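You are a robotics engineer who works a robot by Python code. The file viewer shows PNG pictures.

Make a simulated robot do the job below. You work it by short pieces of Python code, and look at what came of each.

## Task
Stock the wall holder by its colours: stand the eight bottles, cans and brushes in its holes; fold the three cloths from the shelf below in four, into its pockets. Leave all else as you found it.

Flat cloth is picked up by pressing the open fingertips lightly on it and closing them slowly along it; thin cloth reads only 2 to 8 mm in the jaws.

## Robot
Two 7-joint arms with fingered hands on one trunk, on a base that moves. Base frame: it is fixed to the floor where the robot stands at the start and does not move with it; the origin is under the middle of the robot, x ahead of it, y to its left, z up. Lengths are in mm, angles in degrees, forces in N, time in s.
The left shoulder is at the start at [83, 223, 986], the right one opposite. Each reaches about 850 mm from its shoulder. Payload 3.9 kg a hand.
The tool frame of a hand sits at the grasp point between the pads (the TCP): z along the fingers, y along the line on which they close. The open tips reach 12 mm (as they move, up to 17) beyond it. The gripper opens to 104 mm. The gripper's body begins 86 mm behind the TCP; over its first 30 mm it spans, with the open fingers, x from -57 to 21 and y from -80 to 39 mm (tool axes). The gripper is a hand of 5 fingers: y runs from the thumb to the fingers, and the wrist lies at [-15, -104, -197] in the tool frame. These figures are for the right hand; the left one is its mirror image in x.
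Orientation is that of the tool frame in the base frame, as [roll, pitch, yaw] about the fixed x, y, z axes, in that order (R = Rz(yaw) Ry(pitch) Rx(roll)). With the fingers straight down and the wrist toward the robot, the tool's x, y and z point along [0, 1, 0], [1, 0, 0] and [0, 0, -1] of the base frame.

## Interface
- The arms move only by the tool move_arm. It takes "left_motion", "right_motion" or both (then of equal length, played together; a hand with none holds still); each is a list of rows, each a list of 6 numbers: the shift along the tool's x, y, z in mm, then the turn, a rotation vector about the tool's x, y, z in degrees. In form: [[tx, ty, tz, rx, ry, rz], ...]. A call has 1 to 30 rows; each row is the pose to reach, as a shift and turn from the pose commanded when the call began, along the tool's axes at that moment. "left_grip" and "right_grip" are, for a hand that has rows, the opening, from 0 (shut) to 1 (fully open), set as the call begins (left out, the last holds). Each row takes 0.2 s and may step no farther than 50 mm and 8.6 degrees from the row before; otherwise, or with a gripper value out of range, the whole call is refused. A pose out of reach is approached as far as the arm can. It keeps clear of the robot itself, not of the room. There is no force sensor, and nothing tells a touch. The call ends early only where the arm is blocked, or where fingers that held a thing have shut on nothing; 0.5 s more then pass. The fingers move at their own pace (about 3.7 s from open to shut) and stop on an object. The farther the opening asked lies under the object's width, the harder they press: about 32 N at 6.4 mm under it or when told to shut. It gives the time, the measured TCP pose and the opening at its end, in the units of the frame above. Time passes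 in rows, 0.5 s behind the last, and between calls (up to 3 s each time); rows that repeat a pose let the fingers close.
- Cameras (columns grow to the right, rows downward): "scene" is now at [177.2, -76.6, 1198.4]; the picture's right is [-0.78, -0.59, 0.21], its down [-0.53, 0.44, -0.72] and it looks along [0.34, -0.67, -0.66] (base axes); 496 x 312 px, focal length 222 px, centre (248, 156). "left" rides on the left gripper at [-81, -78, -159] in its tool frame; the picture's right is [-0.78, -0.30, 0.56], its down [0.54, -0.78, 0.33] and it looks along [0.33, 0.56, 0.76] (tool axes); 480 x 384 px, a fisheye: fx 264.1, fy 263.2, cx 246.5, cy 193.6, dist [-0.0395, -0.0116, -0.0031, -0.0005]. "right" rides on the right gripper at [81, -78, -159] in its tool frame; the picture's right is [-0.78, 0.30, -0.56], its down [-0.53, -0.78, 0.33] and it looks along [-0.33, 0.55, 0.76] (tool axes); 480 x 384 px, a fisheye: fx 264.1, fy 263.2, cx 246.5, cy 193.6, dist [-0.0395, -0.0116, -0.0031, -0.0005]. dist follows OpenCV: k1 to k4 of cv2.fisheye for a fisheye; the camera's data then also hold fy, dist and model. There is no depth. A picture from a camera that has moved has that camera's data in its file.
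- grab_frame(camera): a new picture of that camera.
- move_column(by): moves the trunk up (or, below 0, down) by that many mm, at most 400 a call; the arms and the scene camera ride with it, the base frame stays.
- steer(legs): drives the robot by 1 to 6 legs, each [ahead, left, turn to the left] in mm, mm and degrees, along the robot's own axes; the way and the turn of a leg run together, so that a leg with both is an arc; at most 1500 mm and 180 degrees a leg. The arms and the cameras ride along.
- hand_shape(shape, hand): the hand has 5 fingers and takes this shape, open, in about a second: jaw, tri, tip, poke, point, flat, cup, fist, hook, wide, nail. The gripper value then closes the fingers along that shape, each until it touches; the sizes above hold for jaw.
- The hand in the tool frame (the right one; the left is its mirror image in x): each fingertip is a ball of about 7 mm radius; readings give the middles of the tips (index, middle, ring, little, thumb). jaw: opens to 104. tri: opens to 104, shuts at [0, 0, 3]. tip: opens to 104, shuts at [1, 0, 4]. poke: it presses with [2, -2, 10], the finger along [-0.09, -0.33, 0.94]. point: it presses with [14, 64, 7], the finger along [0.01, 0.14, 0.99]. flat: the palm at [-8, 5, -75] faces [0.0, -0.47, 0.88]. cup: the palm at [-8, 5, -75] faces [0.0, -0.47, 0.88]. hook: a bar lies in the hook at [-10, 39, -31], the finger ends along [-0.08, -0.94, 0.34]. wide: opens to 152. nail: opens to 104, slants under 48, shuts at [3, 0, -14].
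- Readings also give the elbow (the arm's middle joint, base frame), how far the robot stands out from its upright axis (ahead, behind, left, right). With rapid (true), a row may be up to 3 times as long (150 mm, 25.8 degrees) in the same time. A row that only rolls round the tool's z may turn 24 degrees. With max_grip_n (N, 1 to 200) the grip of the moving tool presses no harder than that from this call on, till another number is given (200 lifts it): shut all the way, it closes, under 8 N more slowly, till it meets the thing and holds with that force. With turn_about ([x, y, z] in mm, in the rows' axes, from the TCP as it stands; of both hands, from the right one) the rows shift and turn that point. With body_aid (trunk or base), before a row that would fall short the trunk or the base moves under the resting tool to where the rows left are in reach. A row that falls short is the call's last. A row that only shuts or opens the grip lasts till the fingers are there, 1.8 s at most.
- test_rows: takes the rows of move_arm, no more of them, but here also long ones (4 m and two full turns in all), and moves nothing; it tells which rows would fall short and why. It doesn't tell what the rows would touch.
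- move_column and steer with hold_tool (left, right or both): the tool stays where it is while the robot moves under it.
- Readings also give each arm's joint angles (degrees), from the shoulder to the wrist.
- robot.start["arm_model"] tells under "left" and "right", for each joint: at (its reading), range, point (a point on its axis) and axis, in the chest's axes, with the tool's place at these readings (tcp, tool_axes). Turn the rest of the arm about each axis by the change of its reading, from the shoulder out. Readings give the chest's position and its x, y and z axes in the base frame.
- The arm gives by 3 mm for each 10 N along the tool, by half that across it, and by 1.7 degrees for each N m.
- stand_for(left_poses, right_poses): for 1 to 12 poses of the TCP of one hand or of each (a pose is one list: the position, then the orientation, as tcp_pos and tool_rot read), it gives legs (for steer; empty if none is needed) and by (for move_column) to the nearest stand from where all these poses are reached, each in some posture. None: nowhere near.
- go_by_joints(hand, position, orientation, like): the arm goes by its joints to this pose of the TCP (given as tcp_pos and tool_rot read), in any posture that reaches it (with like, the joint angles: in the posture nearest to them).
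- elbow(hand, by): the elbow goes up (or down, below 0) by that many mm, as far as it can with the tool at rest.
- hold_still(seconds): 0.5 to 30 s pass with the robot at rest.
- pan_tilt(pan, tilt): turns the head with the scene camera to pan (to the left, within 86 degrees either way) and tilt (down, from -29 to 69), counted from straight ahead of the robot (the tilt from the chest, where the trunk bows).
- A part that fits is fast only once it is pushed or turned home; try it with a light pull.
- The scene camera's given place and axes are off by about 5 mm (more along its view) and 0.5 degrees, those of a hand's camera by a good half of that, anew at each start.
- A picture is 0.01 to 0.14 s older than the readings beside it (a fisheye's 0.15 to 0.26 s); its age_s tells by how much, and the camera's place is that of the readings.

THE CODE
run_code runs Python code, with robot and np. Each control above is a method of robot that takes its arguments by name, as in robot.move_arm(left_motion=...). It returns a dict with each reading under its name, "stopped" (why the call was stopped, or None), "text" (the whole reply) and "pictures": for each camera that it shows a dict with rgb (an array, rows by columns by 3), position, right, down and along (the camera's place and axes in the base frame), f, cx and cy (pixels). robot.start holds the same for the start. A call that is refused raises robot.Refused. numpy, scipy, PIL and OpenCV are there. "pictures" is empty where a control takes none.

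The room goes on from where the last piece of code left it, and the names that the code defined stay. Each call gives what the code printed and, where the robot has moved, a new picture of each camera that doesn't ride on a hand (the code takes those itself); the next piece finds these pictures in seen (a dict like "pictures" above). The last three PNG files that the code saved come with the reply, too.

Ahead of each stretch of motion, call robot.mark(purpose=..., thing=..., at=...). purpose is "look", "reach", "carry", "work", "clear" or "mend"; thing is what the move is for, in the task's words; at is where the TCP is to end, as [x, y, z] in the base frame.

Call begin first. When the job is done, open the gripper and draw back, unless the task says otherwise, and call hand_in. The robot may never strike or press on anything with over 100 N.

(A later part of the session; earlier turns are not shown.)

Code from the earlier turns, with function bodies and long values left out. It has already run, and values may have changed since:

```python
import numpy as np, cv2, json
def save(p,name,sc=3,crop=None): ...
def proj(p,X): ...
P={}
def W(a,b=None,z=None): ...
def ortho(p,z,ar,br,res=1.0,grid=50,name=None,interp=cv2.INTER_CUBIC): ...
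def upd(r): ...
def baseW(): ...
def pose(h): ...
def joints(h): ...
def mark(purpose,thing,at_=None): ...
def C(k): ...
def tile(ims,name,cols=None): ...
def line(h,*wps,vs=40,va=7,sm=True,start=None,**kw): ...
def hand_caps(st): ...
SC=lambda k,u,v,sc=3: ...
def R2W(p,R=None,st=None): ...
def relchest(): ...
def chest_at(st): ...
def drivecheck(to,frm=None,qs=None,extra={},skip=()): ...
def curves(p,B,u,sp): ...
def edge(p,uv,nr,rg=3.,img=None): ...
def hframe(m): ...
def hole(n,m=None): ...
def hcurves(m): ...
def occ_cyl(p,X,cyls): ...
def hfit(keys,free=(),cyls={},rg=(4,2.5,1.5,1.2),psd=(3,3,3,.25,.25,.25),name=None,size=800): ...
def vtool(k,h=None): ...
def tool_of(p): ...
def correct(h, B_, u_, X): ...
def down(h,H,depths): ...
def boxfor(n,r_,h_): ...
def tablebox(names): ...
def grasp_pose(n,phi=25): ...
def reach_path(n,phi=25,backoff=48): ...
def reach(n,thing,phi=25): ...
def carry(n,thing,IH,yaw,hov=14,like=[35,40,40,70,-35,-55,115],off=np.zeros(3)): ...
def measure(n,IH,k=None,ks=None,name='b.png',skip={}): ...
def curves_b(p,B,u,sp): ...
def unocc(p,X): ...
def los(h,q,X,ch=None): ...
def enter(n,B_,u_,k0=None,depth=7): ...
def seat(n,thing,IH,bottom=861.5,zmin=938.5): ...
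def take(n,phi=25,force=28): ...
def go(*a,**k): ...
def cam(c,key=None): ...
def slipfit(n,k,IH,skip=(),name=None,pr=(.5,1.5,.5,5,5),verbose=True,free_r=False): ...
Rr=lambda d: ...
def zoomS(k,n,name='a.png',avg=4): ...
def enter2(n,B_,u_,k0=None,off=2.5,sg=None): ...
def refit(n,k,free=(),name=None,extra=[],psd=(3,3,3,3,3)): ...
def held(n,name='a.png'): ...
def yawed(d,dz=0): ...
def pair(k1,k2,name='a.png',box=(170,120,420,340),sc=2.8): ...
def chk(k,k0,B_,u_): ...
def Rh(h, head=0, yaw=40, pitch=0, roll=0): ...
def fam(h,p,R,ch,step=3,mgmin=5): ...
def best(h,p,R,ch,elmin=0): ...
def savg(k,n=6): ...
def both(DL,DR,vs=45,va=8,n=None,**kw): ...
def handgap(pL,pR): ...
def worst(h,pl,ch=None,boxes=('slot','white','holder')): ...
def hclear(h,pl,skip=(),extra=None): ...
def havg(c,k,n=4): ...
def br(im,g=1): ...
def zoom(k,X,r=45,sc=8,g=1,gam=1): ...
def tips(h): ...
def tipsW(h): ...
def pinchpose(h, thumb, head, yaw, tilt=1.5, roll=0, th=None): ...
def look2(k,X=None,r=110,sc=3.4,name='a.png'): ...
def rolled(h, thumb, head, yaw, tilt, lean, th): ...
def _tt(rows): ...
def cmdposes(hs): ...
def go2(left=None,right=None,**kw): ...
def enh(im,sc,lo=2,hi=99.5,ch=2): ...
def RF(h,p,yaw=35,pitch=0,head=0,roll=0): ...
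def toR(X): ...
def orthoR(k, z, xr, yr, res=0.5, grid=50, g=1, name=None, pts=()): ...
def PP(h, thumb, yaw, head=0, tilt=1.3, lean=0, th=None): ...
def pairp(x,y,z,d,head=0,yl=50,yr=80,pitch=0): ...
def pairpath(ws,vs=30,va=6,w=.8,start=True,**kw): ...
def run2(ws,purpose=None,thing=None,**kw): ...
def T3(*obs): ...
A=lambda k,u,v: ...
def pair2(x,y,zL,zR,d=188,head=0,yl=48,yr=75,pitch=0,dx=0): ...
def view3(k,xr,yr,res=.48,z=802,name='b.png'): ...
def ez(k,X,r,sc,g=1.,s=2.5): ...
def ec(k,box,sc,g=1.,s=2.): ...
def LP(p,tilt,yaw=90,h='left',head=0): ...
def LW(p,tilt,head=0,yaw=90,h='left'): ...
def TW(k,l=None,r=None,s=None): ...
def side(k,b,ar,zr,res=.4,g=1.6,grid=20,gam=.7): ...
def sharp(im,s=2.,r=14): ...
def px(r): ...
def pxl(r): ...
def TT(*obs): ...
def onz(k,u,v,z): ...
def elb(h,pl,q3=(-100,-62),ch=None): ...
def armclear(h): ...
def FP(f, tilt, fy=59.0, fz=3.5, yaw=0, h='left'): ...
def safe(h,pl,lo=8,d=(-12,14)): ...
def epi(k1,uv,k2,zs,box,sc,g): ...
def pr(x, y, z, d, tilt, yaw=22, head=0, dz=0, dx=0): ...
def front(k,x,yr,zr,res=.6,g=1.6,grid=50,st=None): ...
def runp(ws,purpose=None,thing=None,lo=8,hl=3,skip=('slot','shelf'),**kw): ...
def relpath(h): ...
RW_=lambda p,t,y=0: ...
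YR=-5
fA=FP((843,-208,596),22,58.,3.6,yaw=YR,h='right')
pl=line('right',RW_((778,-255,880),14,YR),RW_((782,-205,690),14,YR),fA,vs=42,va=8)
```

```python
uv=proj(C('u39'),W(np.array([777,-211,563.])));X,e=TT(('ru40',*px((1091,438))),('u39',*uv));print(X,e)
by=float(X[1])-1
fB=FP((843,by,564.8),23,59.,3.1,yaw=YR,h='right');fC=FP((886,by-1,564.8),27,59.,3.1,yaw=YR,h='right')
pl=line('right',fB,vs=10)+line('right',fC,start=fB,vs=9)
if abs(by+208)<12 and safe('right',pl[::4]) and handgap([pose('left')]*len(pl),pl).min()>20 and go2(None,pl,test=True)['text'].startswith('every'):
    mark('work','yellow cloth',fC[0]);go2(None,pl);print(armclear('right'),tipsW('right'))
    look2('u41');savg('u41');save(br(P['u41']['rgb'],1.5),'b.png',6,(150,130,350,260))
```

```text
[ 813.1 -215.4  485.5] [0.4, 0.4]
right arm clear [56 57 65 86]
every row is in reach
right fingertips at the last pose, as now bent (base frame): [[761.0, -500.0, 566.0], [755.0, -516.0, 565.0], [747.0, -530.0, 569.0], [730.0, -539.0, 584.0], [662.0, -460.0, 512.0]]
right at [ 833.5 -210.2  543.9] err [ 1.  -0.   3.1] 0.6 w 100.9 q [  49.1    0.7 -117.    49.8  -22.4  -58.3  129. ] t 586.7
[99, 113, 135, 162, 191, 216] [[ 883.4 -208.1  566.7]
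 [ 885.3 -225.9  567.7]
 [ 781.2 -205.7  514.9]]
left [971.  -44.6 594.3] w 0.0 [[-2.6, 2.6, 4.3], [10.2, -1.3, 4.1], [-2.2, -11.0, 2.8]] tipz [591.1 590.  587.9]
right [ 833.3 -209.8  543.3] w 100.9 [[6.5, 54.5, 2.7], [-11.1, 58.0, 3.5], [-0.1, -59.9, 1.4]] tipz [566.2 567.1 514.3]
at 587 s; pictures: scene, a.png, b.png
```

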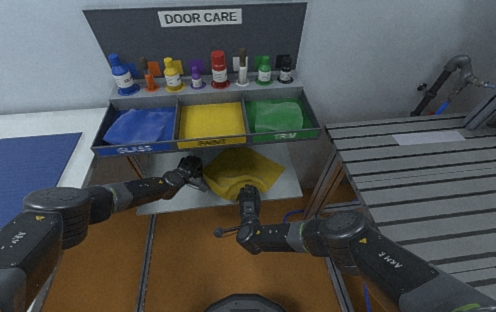

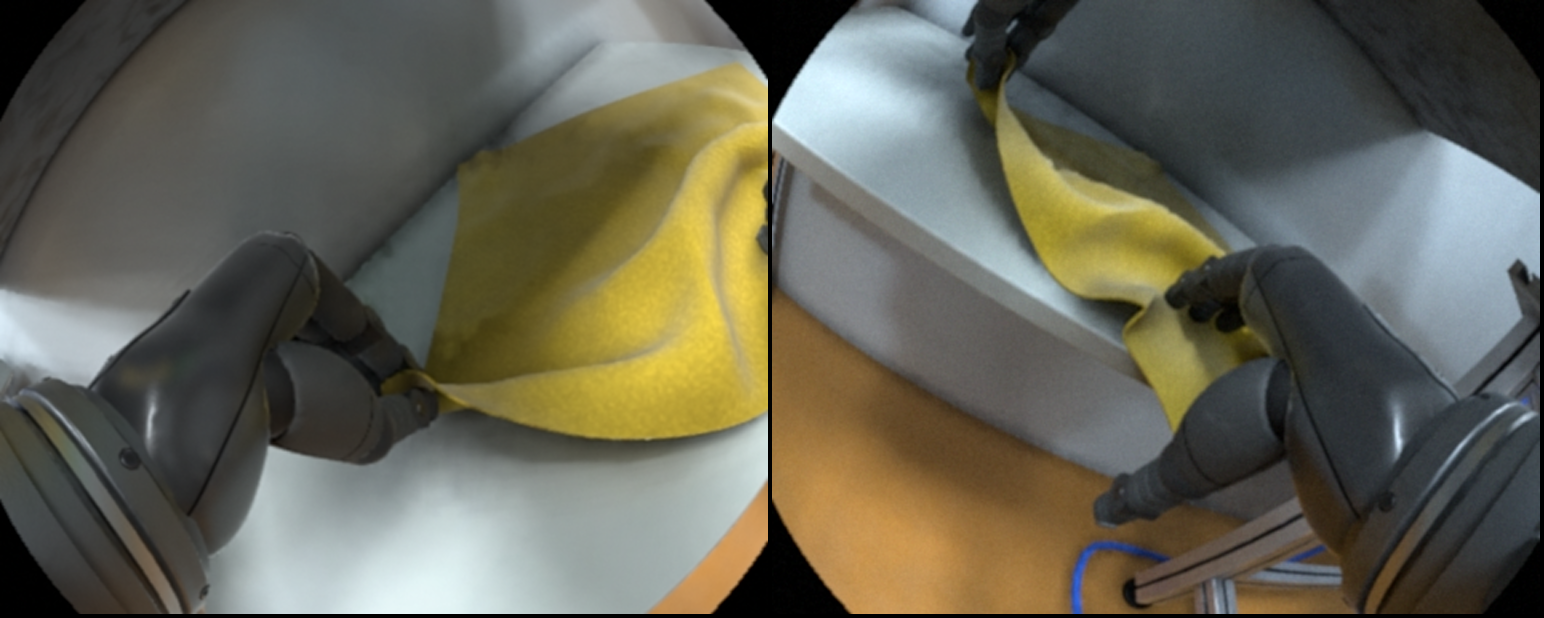

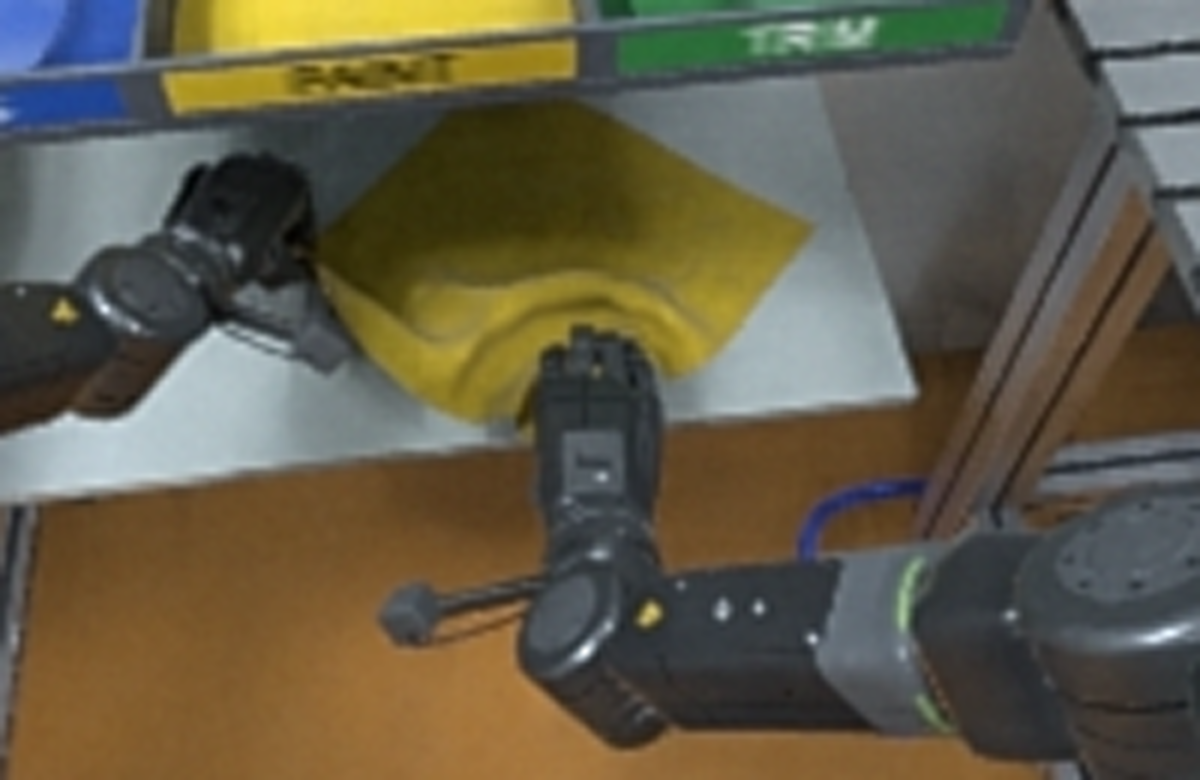

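```python
pl=[]
for i,(fa,fb,fz,t) in enumerate([(889,0,565.5,30),(892,0,566,33),(893,0,566.5,36),(892,0,567.5,39),(886,-1,571,41),(877,-3,575,43),(868,-4,578,44),(861,-5,579,44),(858,-5,579,44),(858,-5,579,44)]):
    sp=max(118-5.6*(i+1),71.);pl.append(FP((fa,-217+fb,fz),t,sp/2,3.6,yaw=YR,h='right'))
    print((pl[-1][0]+pl[-1][1]@np.array([0,-sp/2,2.])).round(),end='')
print()
if safe('right',pl[::3]) and go2(None,pl,test=True)['text'].startswith('every'):
    go2(None,pl,rg=.53);print(tipsW('right'),armclear('right'))
    havg('right','ru42',8);savg('u42',8)
    tile([ec('ru42',(130,130,330,340),4.2,1.8,1),ec('u42',(210,160,290,230),9,1.8,1)],'a.png')
```

```text
[ 791. -206.  511.][ 802. -207.  509.][ 811. -207.  508.][ 817. -208.  509.][ 818. -209.  513.][ 815. -212.  519.][ 811. -213.  524.][ 808. -215.  529.][ 806. -215.  531.][ 806. -215.  531.]
right arm clear [ 96 132 109  96]
every row is in reach
right fingertips at the last pose, as now bent (base frame): [[746.0, -500.0, 593.0], [742.0, -517.0, 595.0], [734.0, -531.0, 599.0], [713.0, -539.0, 611.0], [668.0, -470.0, 514.0]]
right at [ 830.5 -217.4  557. ] err [ 0.2 -0.3  0.1] 0.3 w 53.8 q [  40.3   -1.1 -111.6   40.1  -46.6  -67.1  139.4] t 589.3
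[[ 860.3 -213.4  579.2]
 [ 857.1 -230.8  577.6]
 [ 809.1 -214.4  532.6]] [98, 118, 143, 169, 195, 252]
at 589 s; pictures: scene, a.png
```

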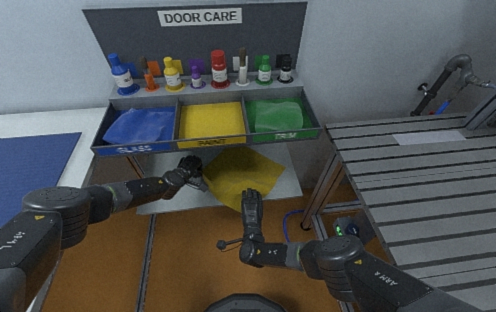

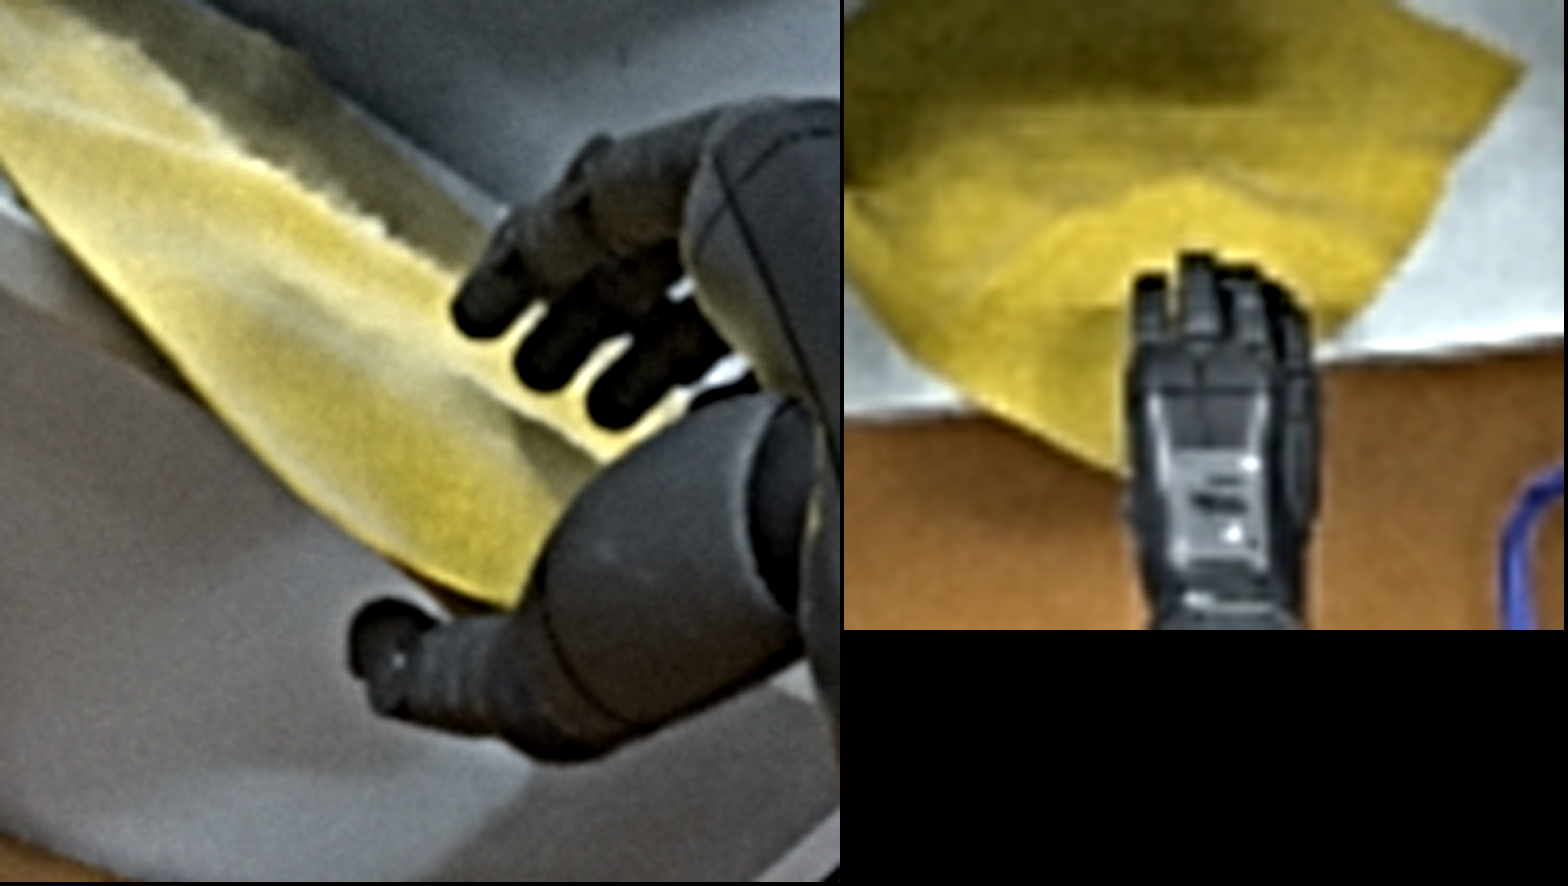

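```python
savg('u42',16)
tile([sharp(br(ortho(C(k),558,(740,900),(-330,-90),.3,grid=20),2)) for k in('u42','u39')],'a.png',2)
for q in[(0,160),(120,310),(210,410),(320,510),(420,570),(515,607)]:
    u,v=130+(q[0]+.5)/4.2-.5,130+(q[1]+.5)/4.2-.5;print([onz('ru42',u,v,z)[:2].round().tolist() for z in(545,552,560)])
```

```text
[[885.0, -119.0], [865.0, -119.0], [843.0, -119.0]]
[[851.0, -152.0], [834.0, -149.0], [815.0, -145.0]]
[[833.0, -171.0], [818.0, -166.0], [801.0, -161.0]]
[[819.0, -192.0], [805.0, -185.0], [789.0, -178.0]]
[[815.0, -212.0], [802.0, -203.0], [786.0, -194.0]]
[[818.0, -234.0], [804.0, -223.0], [789.0, -212.0]]
at 589 s; pictures: a.png
```

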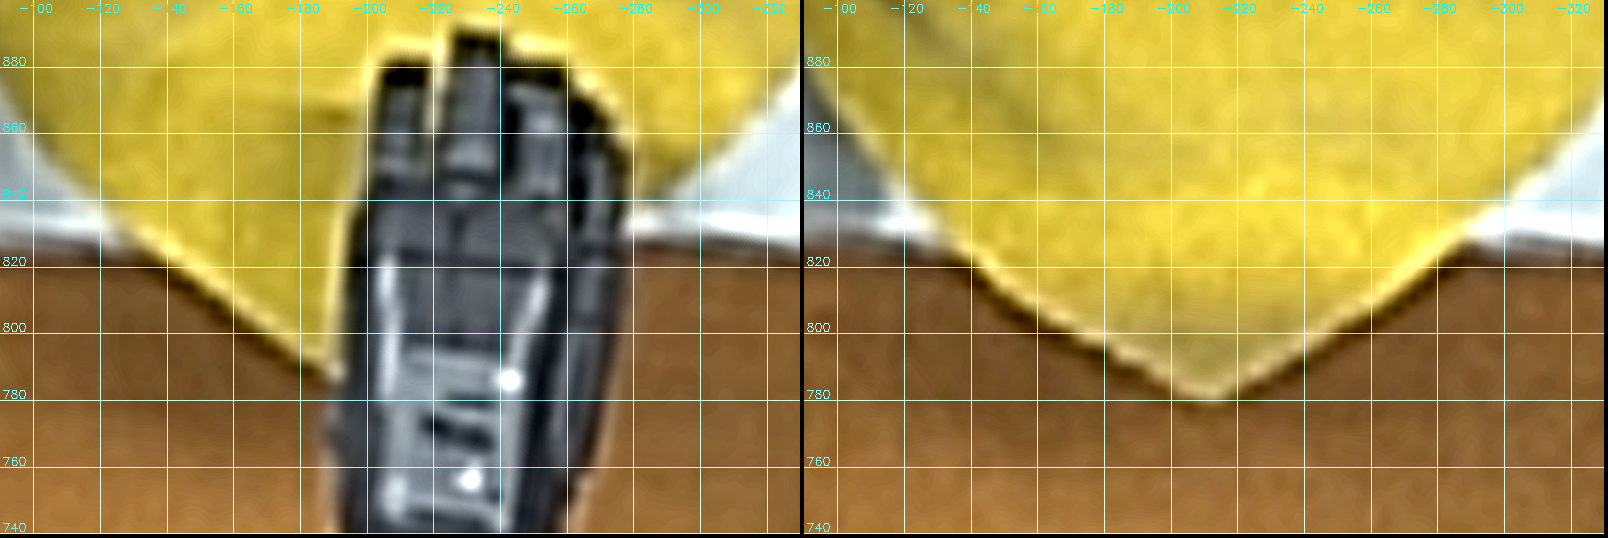

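```python
p1=np.array([800,-213,572.]);pp,RR=pose('right')
pC=[(pp+(p1-pp)*np.array([min(1,((i+1)/8)**1.5),min(1,(i+1)/8),min(1,(i+1)/6)]),RR) for i in range(11)]
if safe('right',pC[::5]) and go2(None,pC,test=True)['text'].startswith('every'):
    mark('reach','yellow cloth',p1);go2(None,pC,rg=0,max_grip_n=15);print(tips('right'),tipsW('right'))
    havg('right','ru43',8);savg('u43',8)
    tile([ec('ru43',(130,130,330,340),4.2,1.8,1),sharp(br(ortho(C('u43'),562,(740,900),(-330,-90),.3,grid=20),2))],'a.png')
```

```text
right arm clear [90 68 63]
every row is in reach
right fingertips at the last pose, as now bent (base frame): [[707.0, -480.0, 594.0], [699.0, -495.0, 594.0], [691.0, -509.0, 596.0], [677.0, -520.0, 606.0], [659.0, -464.0, 546.0]]
right at [ 799.4 -212.8  572.4] err [-0.6  0.2  0.4] 0.1 w 0.0 q [  40.3    4.4 -110.8   54.2  -46.5  -73.8  133.1] t 592.0
[[  5.9   3.6   4.1]
 [-11.1   1.3   5.1]
 [ -1.1  -9.5   4. ]] [[ 805.4 -207.4  572. ]
 [ 802.9 -224.3  569.6]
 [ 795.3 -213.5  562.9]]
at 593 s; pictures: scene, a.png
```

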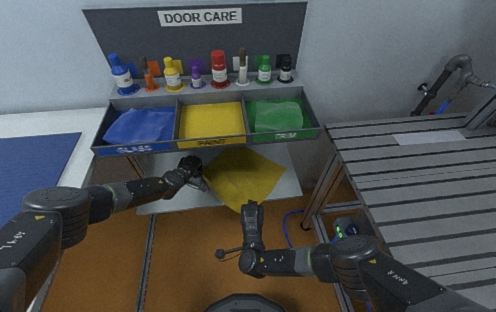

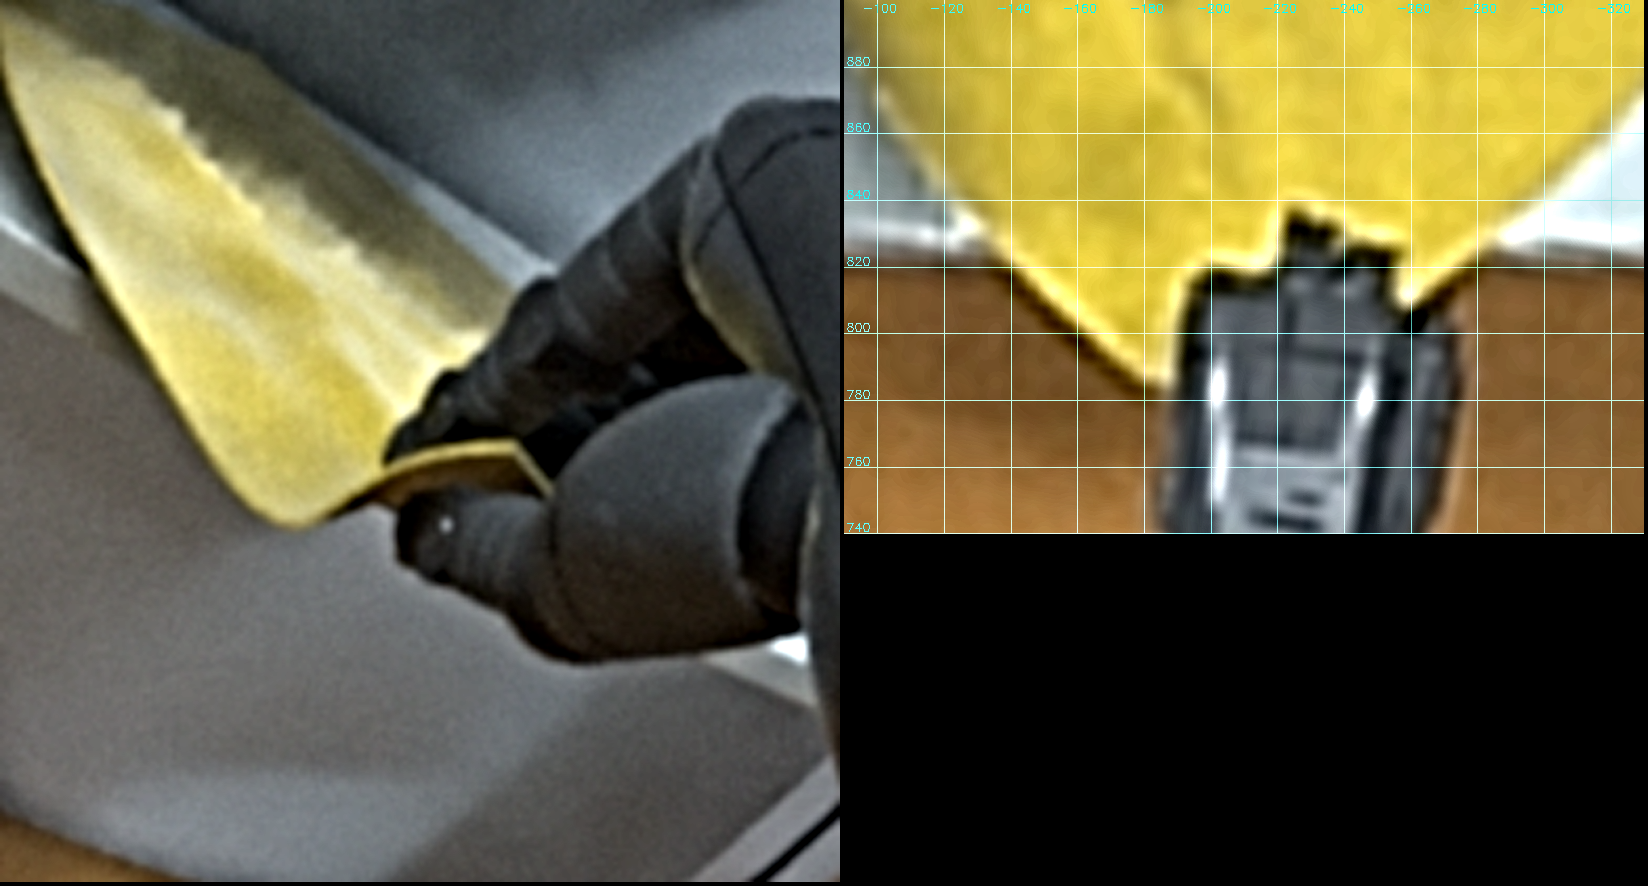

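```python
def pr2(x,y,z,d,tilt,yl=26,yr=34,dx=0):
    return LP([x+dx/2,y+d/2,z],tilt,yl,'left'),LP([x-dx/2,y-d/2,z],tilt,yr,'right')
ws=[(LW((890,-2,620),20,0,18),RW_((803,-218,612),32,0)),(LW((815,16,700),16,0,18),RW_((802,-223,700),16,10)),(LW((787,20,860),12,0,24),RW_((790,-221,860),12,24)),pr2(470,0,1135,242,14)]
pL,pR=pairpath(ws,vs=32,va=7)
print(len(pL),handgap(pL,pR).min(),[round(np.linalg.norm(a[0]-b[0])) for a,b in zip(pL,pR)],hclear('left',pL,skip=('shelf',)).min(),hclear('right',pR,skip=('shelf',)).min())
okk=safe('left',pL,d=(-12,15)) and safe('right',pR,d=(-10,25)) and handgap(pL,pR).min()>15 and min(hclear('left',pL,skip=('shelf',)).min(),hclear('right',pR,skip=('shelf',)).min())>10
if okk and go2(pL,pR,test=True)['text'].startswith('every'):
    mark('carry','yellow cloth',pR[-1][0]);go2(pL,pR)
    look2('u44');savg('u44',10);save(br(P['u44']['rgb'],1.5),'b.png',3)
    lg=drivecheck((426,-203,-80))
```

```text
24 58 [238, 234, 231, 231, 232, 233, 236, 239, 240, 240, 240, 241, 241, 241, 241, 241, 241, 241, 241, 241, 241, 242, 242, 242] 14 18
left arm clear [ 50  56  68  70  76  83  93 108 129 145 157 172 189 206 224 243 264 285 307 330 354 373 385 389]
right arm clear [ 51  37  26  20  21  43  57  89 103 117 155 171 187 209 229 251 274 295 312 328 344 357 365 368]
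every row is in reach
left fingertips at the last pose, as now bent (base frame): [[721.0, -364.0, 1132.0], [731.0, -353.0, 1131.0], [744.0, -344.0, 1134.0], [756.0, -334.0, 1147.0], [715.0, -354.0, 1130.0]]
right fingertips at the last pose, as now bent (base frame): [[611.0, -567.0, 1132.0], [611.0, -586.0, 1131.0], [612.0, -601.0, 1135.0], [612.0, -617.0, 1147.0], [601.0, -576.0, 1129.0]]
left at [ 801.1  -91.6 1135. ] err [-0.3 -0.6 -0. ] 0.3 w 0.0 q [ 134.2   50.9 -103.6  118.5   83.9  -56.7   49.3] t 598.4
right at [ 768.7 -331.5 1135.3] err [ 0.5 -0.7  0.3] 0.3 w 0.0 q [125.6  54.1 -94.3 116.4  88.2 -56.8  36.4] t 598.4
left [ 800.6  -91.4 1135. ] w 0.0 [[-2.7, 1.2, 3.7], [10.2, -1.3, 4.1], [-2.2, -11.0, 2.8]] tipz [1131.7 1130.7 1129.7]
right [ 768.7 -331.3 1134.8] w 0.0 [[7.2, 2.5, 4.4], [-11.8, 0.4, 4.7], [-1.4, -8.3, 3.0]] tipz [1131.2 1130.3 1129.9]
leg [124.2, 35.5, -72.1] min clear L,R,base,torso [184. 241.  49.  13.] at [11 10 12 10]
at 599 s; pictures: scene, a.png, b.png
```

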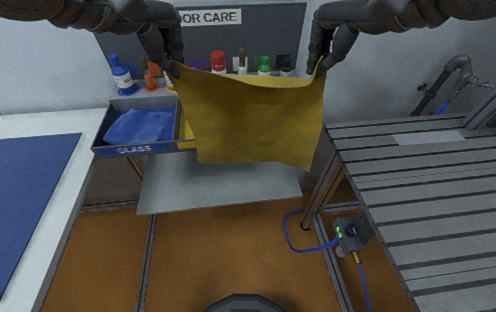

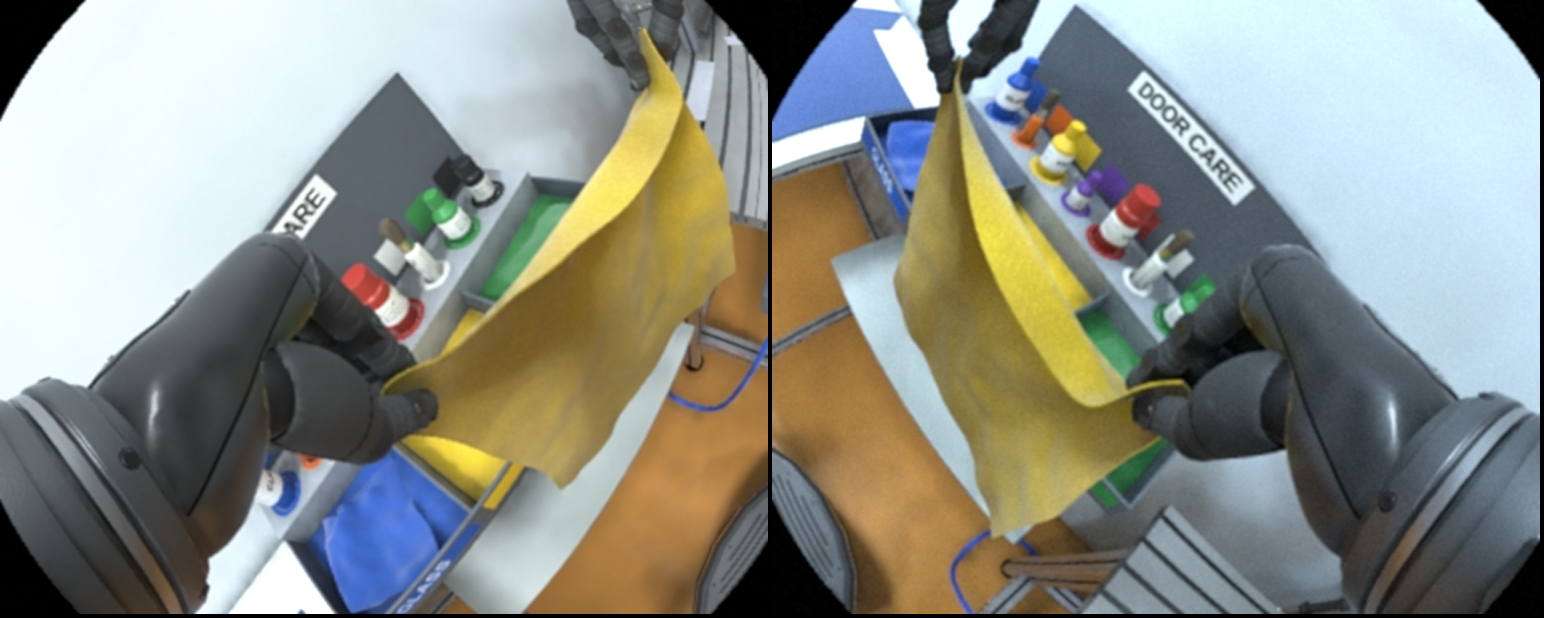

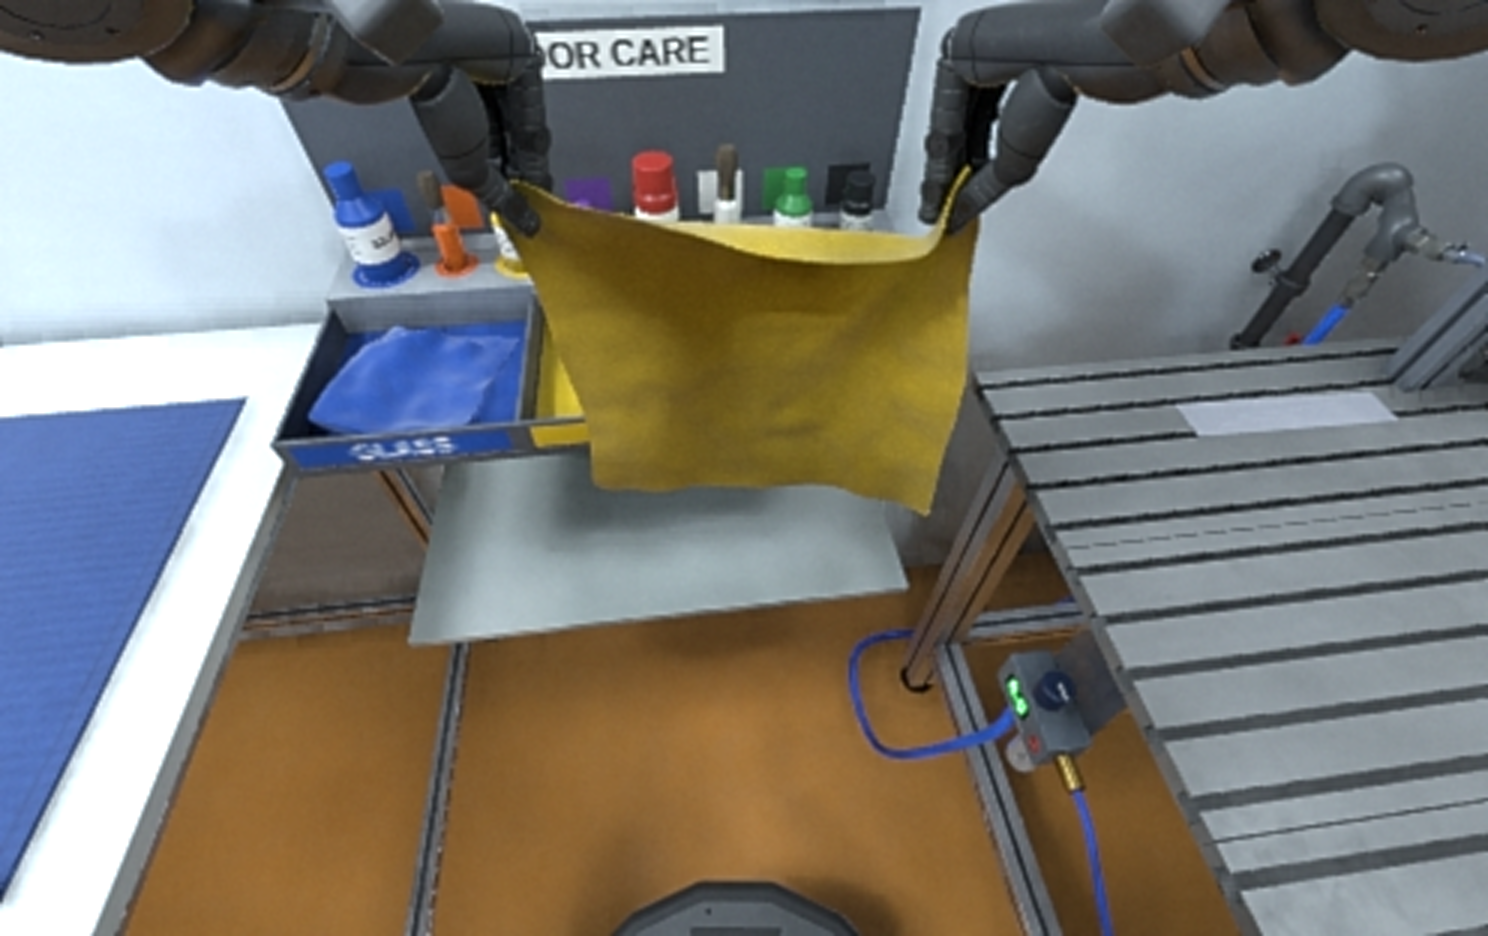

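```python
havg('right','ru44',10);havg('left','lu44',6)
tile([front(k,472,(-210,190),(790,1180),.75,g) for k,g in(('u44',2),('lu44',1.1),('ru44',1.7))],'a.png')
tile([ec('u44',(150,45,200,95),12,2.2,1.5),ec('u44',(295,45,345,95),12,2.2,1.5),ec('lu44',(215,205,305,295),6.6,1.1,1.5),ec('ru44',(185,205,275,295),6.6,1.8,1.5)],'b.png',2)
print([toR(TT(*o)[0]).round() for o in[(('u44',200,162),('lu44',*pxl((563,490)))),(('u44',309,171),('ru44',*px((992,537))),('lu44',*pxl((734,270))))]])
```

```text
[array([477., 129., 854.]), array([ 435., -160.,  876.])]
at 599 s; pictures: a.png, b.png
```

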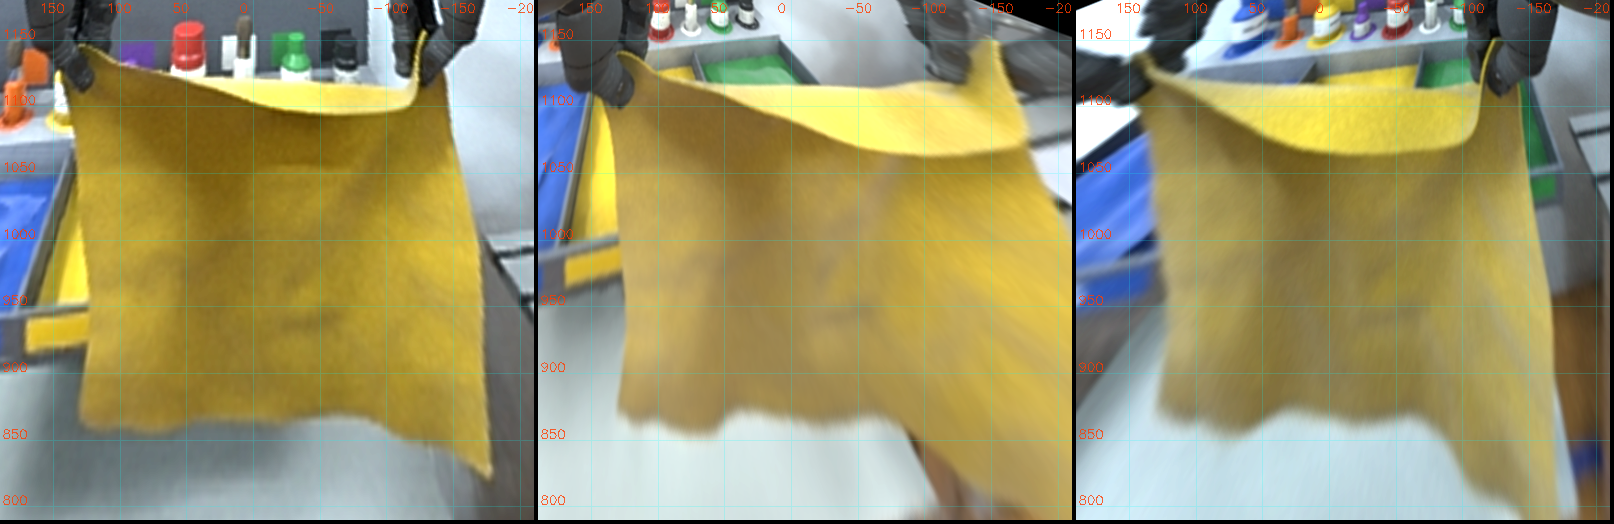

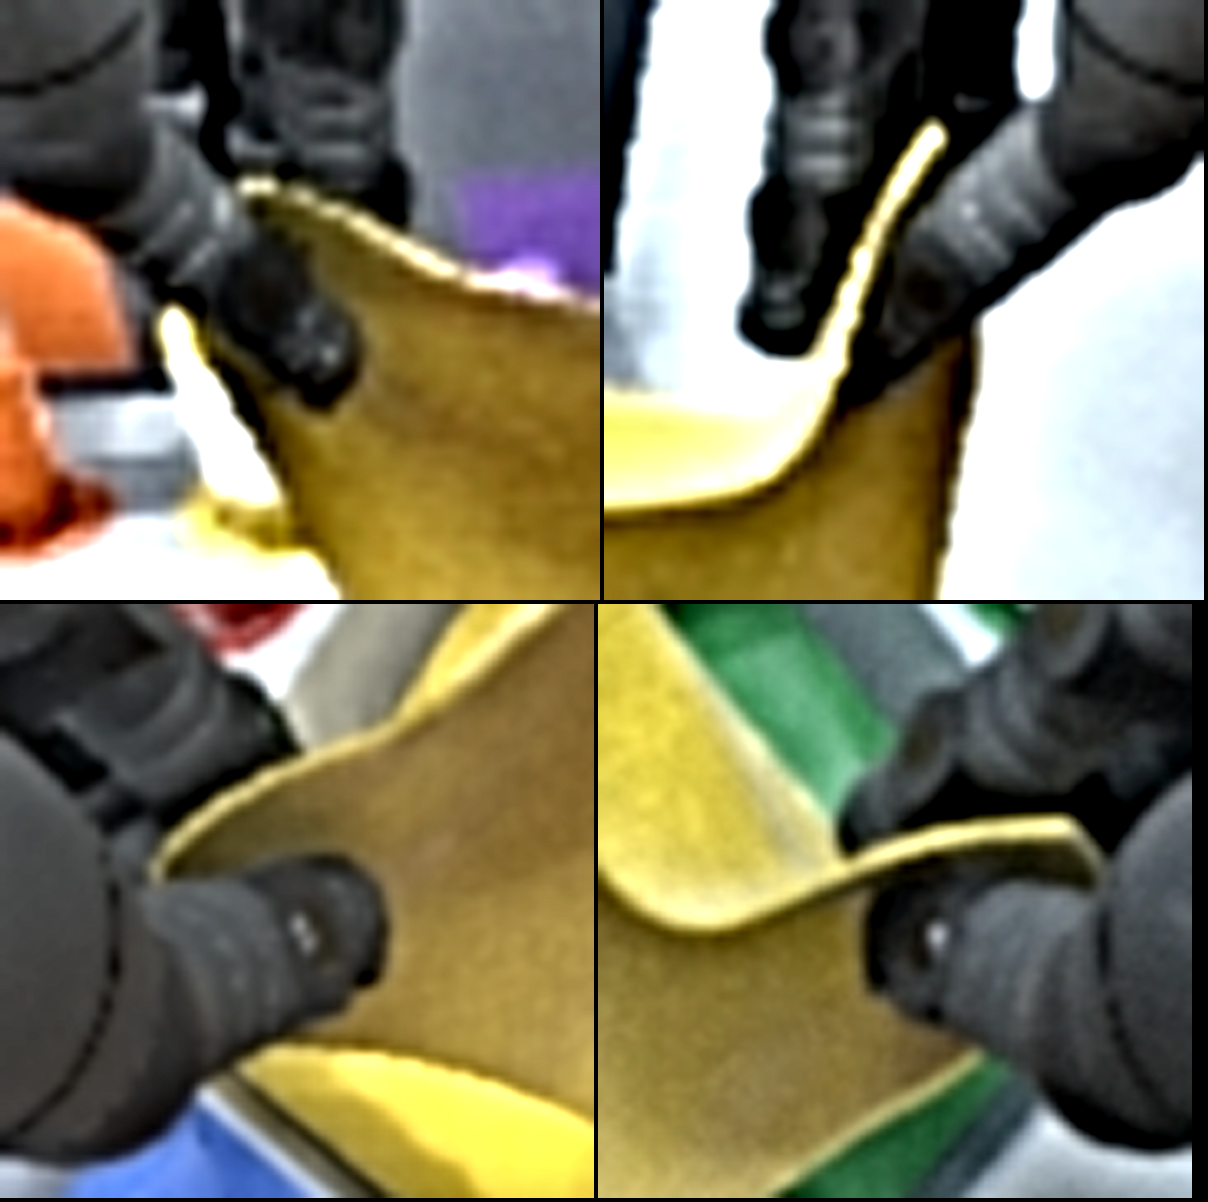

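```python
lg=drivecheck((424,-205,-80))
mark('carry','yellow cloth',R2W([520,-121,1100],st=np.array([424,-205,-80.])));upd(robot.steer(legs=[lg]));print(baseW())
look2('u45');savg('u45');save(br(P['u45']['rgb'],1.5),'b.png',3)
for q in('u45','lu45','ru45'):P[q]['bw']=baseW()
```

```text
leg [124.1, 32.5, -72.1] min clear L,R,base,torso [186. 240.  48.  15.] at [11 10 12 10]
[ 425.2 -211.4  -81.6]
left [ 607.4 -657.1 1135.2] w 0.0 [[-2.6, 0.8, 2.7], [10.2, -1.3, 4.1], [-0.9, -9.9, 3.5]] tipz [1132.7 1130.9 1129.4]
right [ 369.1 -691.3 1134.5] w 0.0 [[7.2, 2.5, 4.4], [-11.8, 0.4, 4.7], [0.5, -8.4, 3.8]] tipz [1130.9 1130.  1128.8]
at 603 s; pictures: scene, a.png, b.png
```

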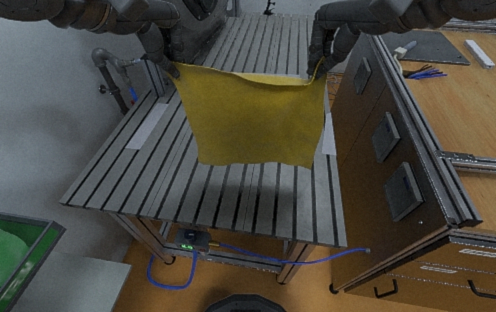

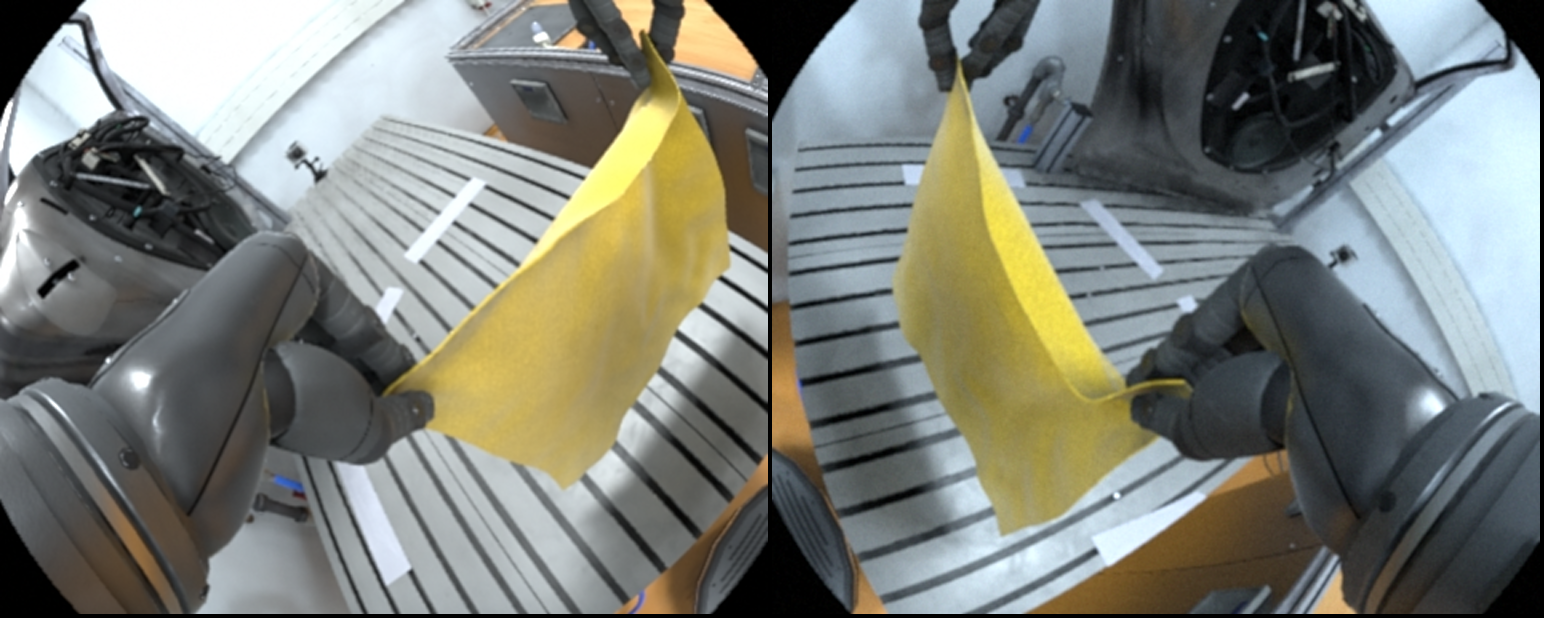

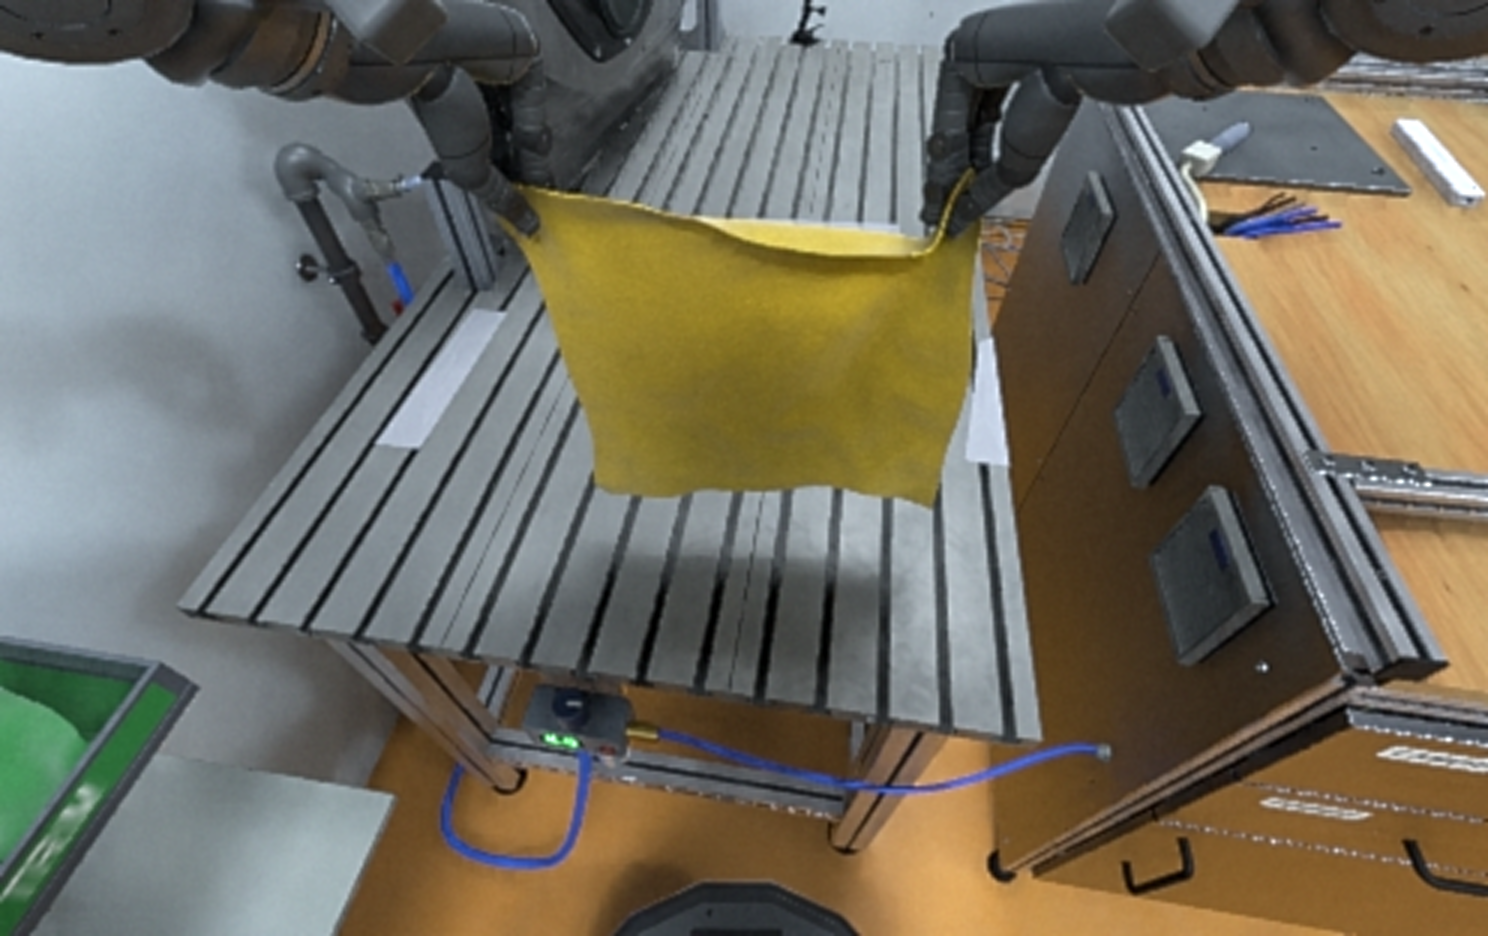

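```python
def pr3(x,y,z,d,pitch,yl,yr,rl,rr):
    return RF('left',[x,y+d/2,z],yl,pitch,0,rl),RF('right',[x,y-d/2,z],yr,pitch,0,rr)
runp([pr3(488,6,1102,241,11,24,28,6,13),pr3(520,8,1070,241,9,22,24,6,18),pr3(668,8,936,241,8,22,22,6,20)],'work','yellow cloth',vs=24)
view3('u46',(440,760),(-200,200),.65)
```

```text
15 gap 148 hand (np.int64(116), np.int64(228)) arm [np.int64(132), np.int64(239)]
every row is in reach
left fingertips at the last pose, as now bent (base frame): [[315.0, -1024.0, 933.0], [328.0, -1030.0, 931.0], [341.0, -1040.0, 934.0], [354.0, -1049.0, 946.0], [324.0, -1016.0, 931.0]]
right fingertips at the last pose, as now bent (base frame): [[91.0, -977.0, 935.0], [73.0, -980.0, 929.0], [58.0, -982.0, 929.0], [39.0, -984.0, 936.0], [83.0, -969.0, 931.0]]
left at [ 650.6 -853.4  936.1] err [0.8 0.1 0.1] 0.2 w 0.0 q [ 103.6   32.7 -109.5   75.8   80.9  -34.1   31.3] t 606.8
right at [ 411.4 -888.7  935.9] err [-0.1  0.  -0.1] 0.2 w 0.0 q [ 94.7  35.4 -98.6  74.   90.4 -28.3  21.6] t 606.8
left [ 649.7 -853.2  936.3] w 0.0 [[-3.0, 1.8, 4.2], [10.2, -1.3, 4.1], [-0.5, -9.1, 3.3]] tipz [932.6 931.6 931.5]
right [ 411.5 -887.6  935.5] w 0.0 [[7.2, 2.5, 4.4], [-11.8, 0.4, 4.7], [0.5, -8.4, 3.8]] tipz [933.9 928.1 929.9]
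at 607 s; pictures: scene, a.png, b.png
```

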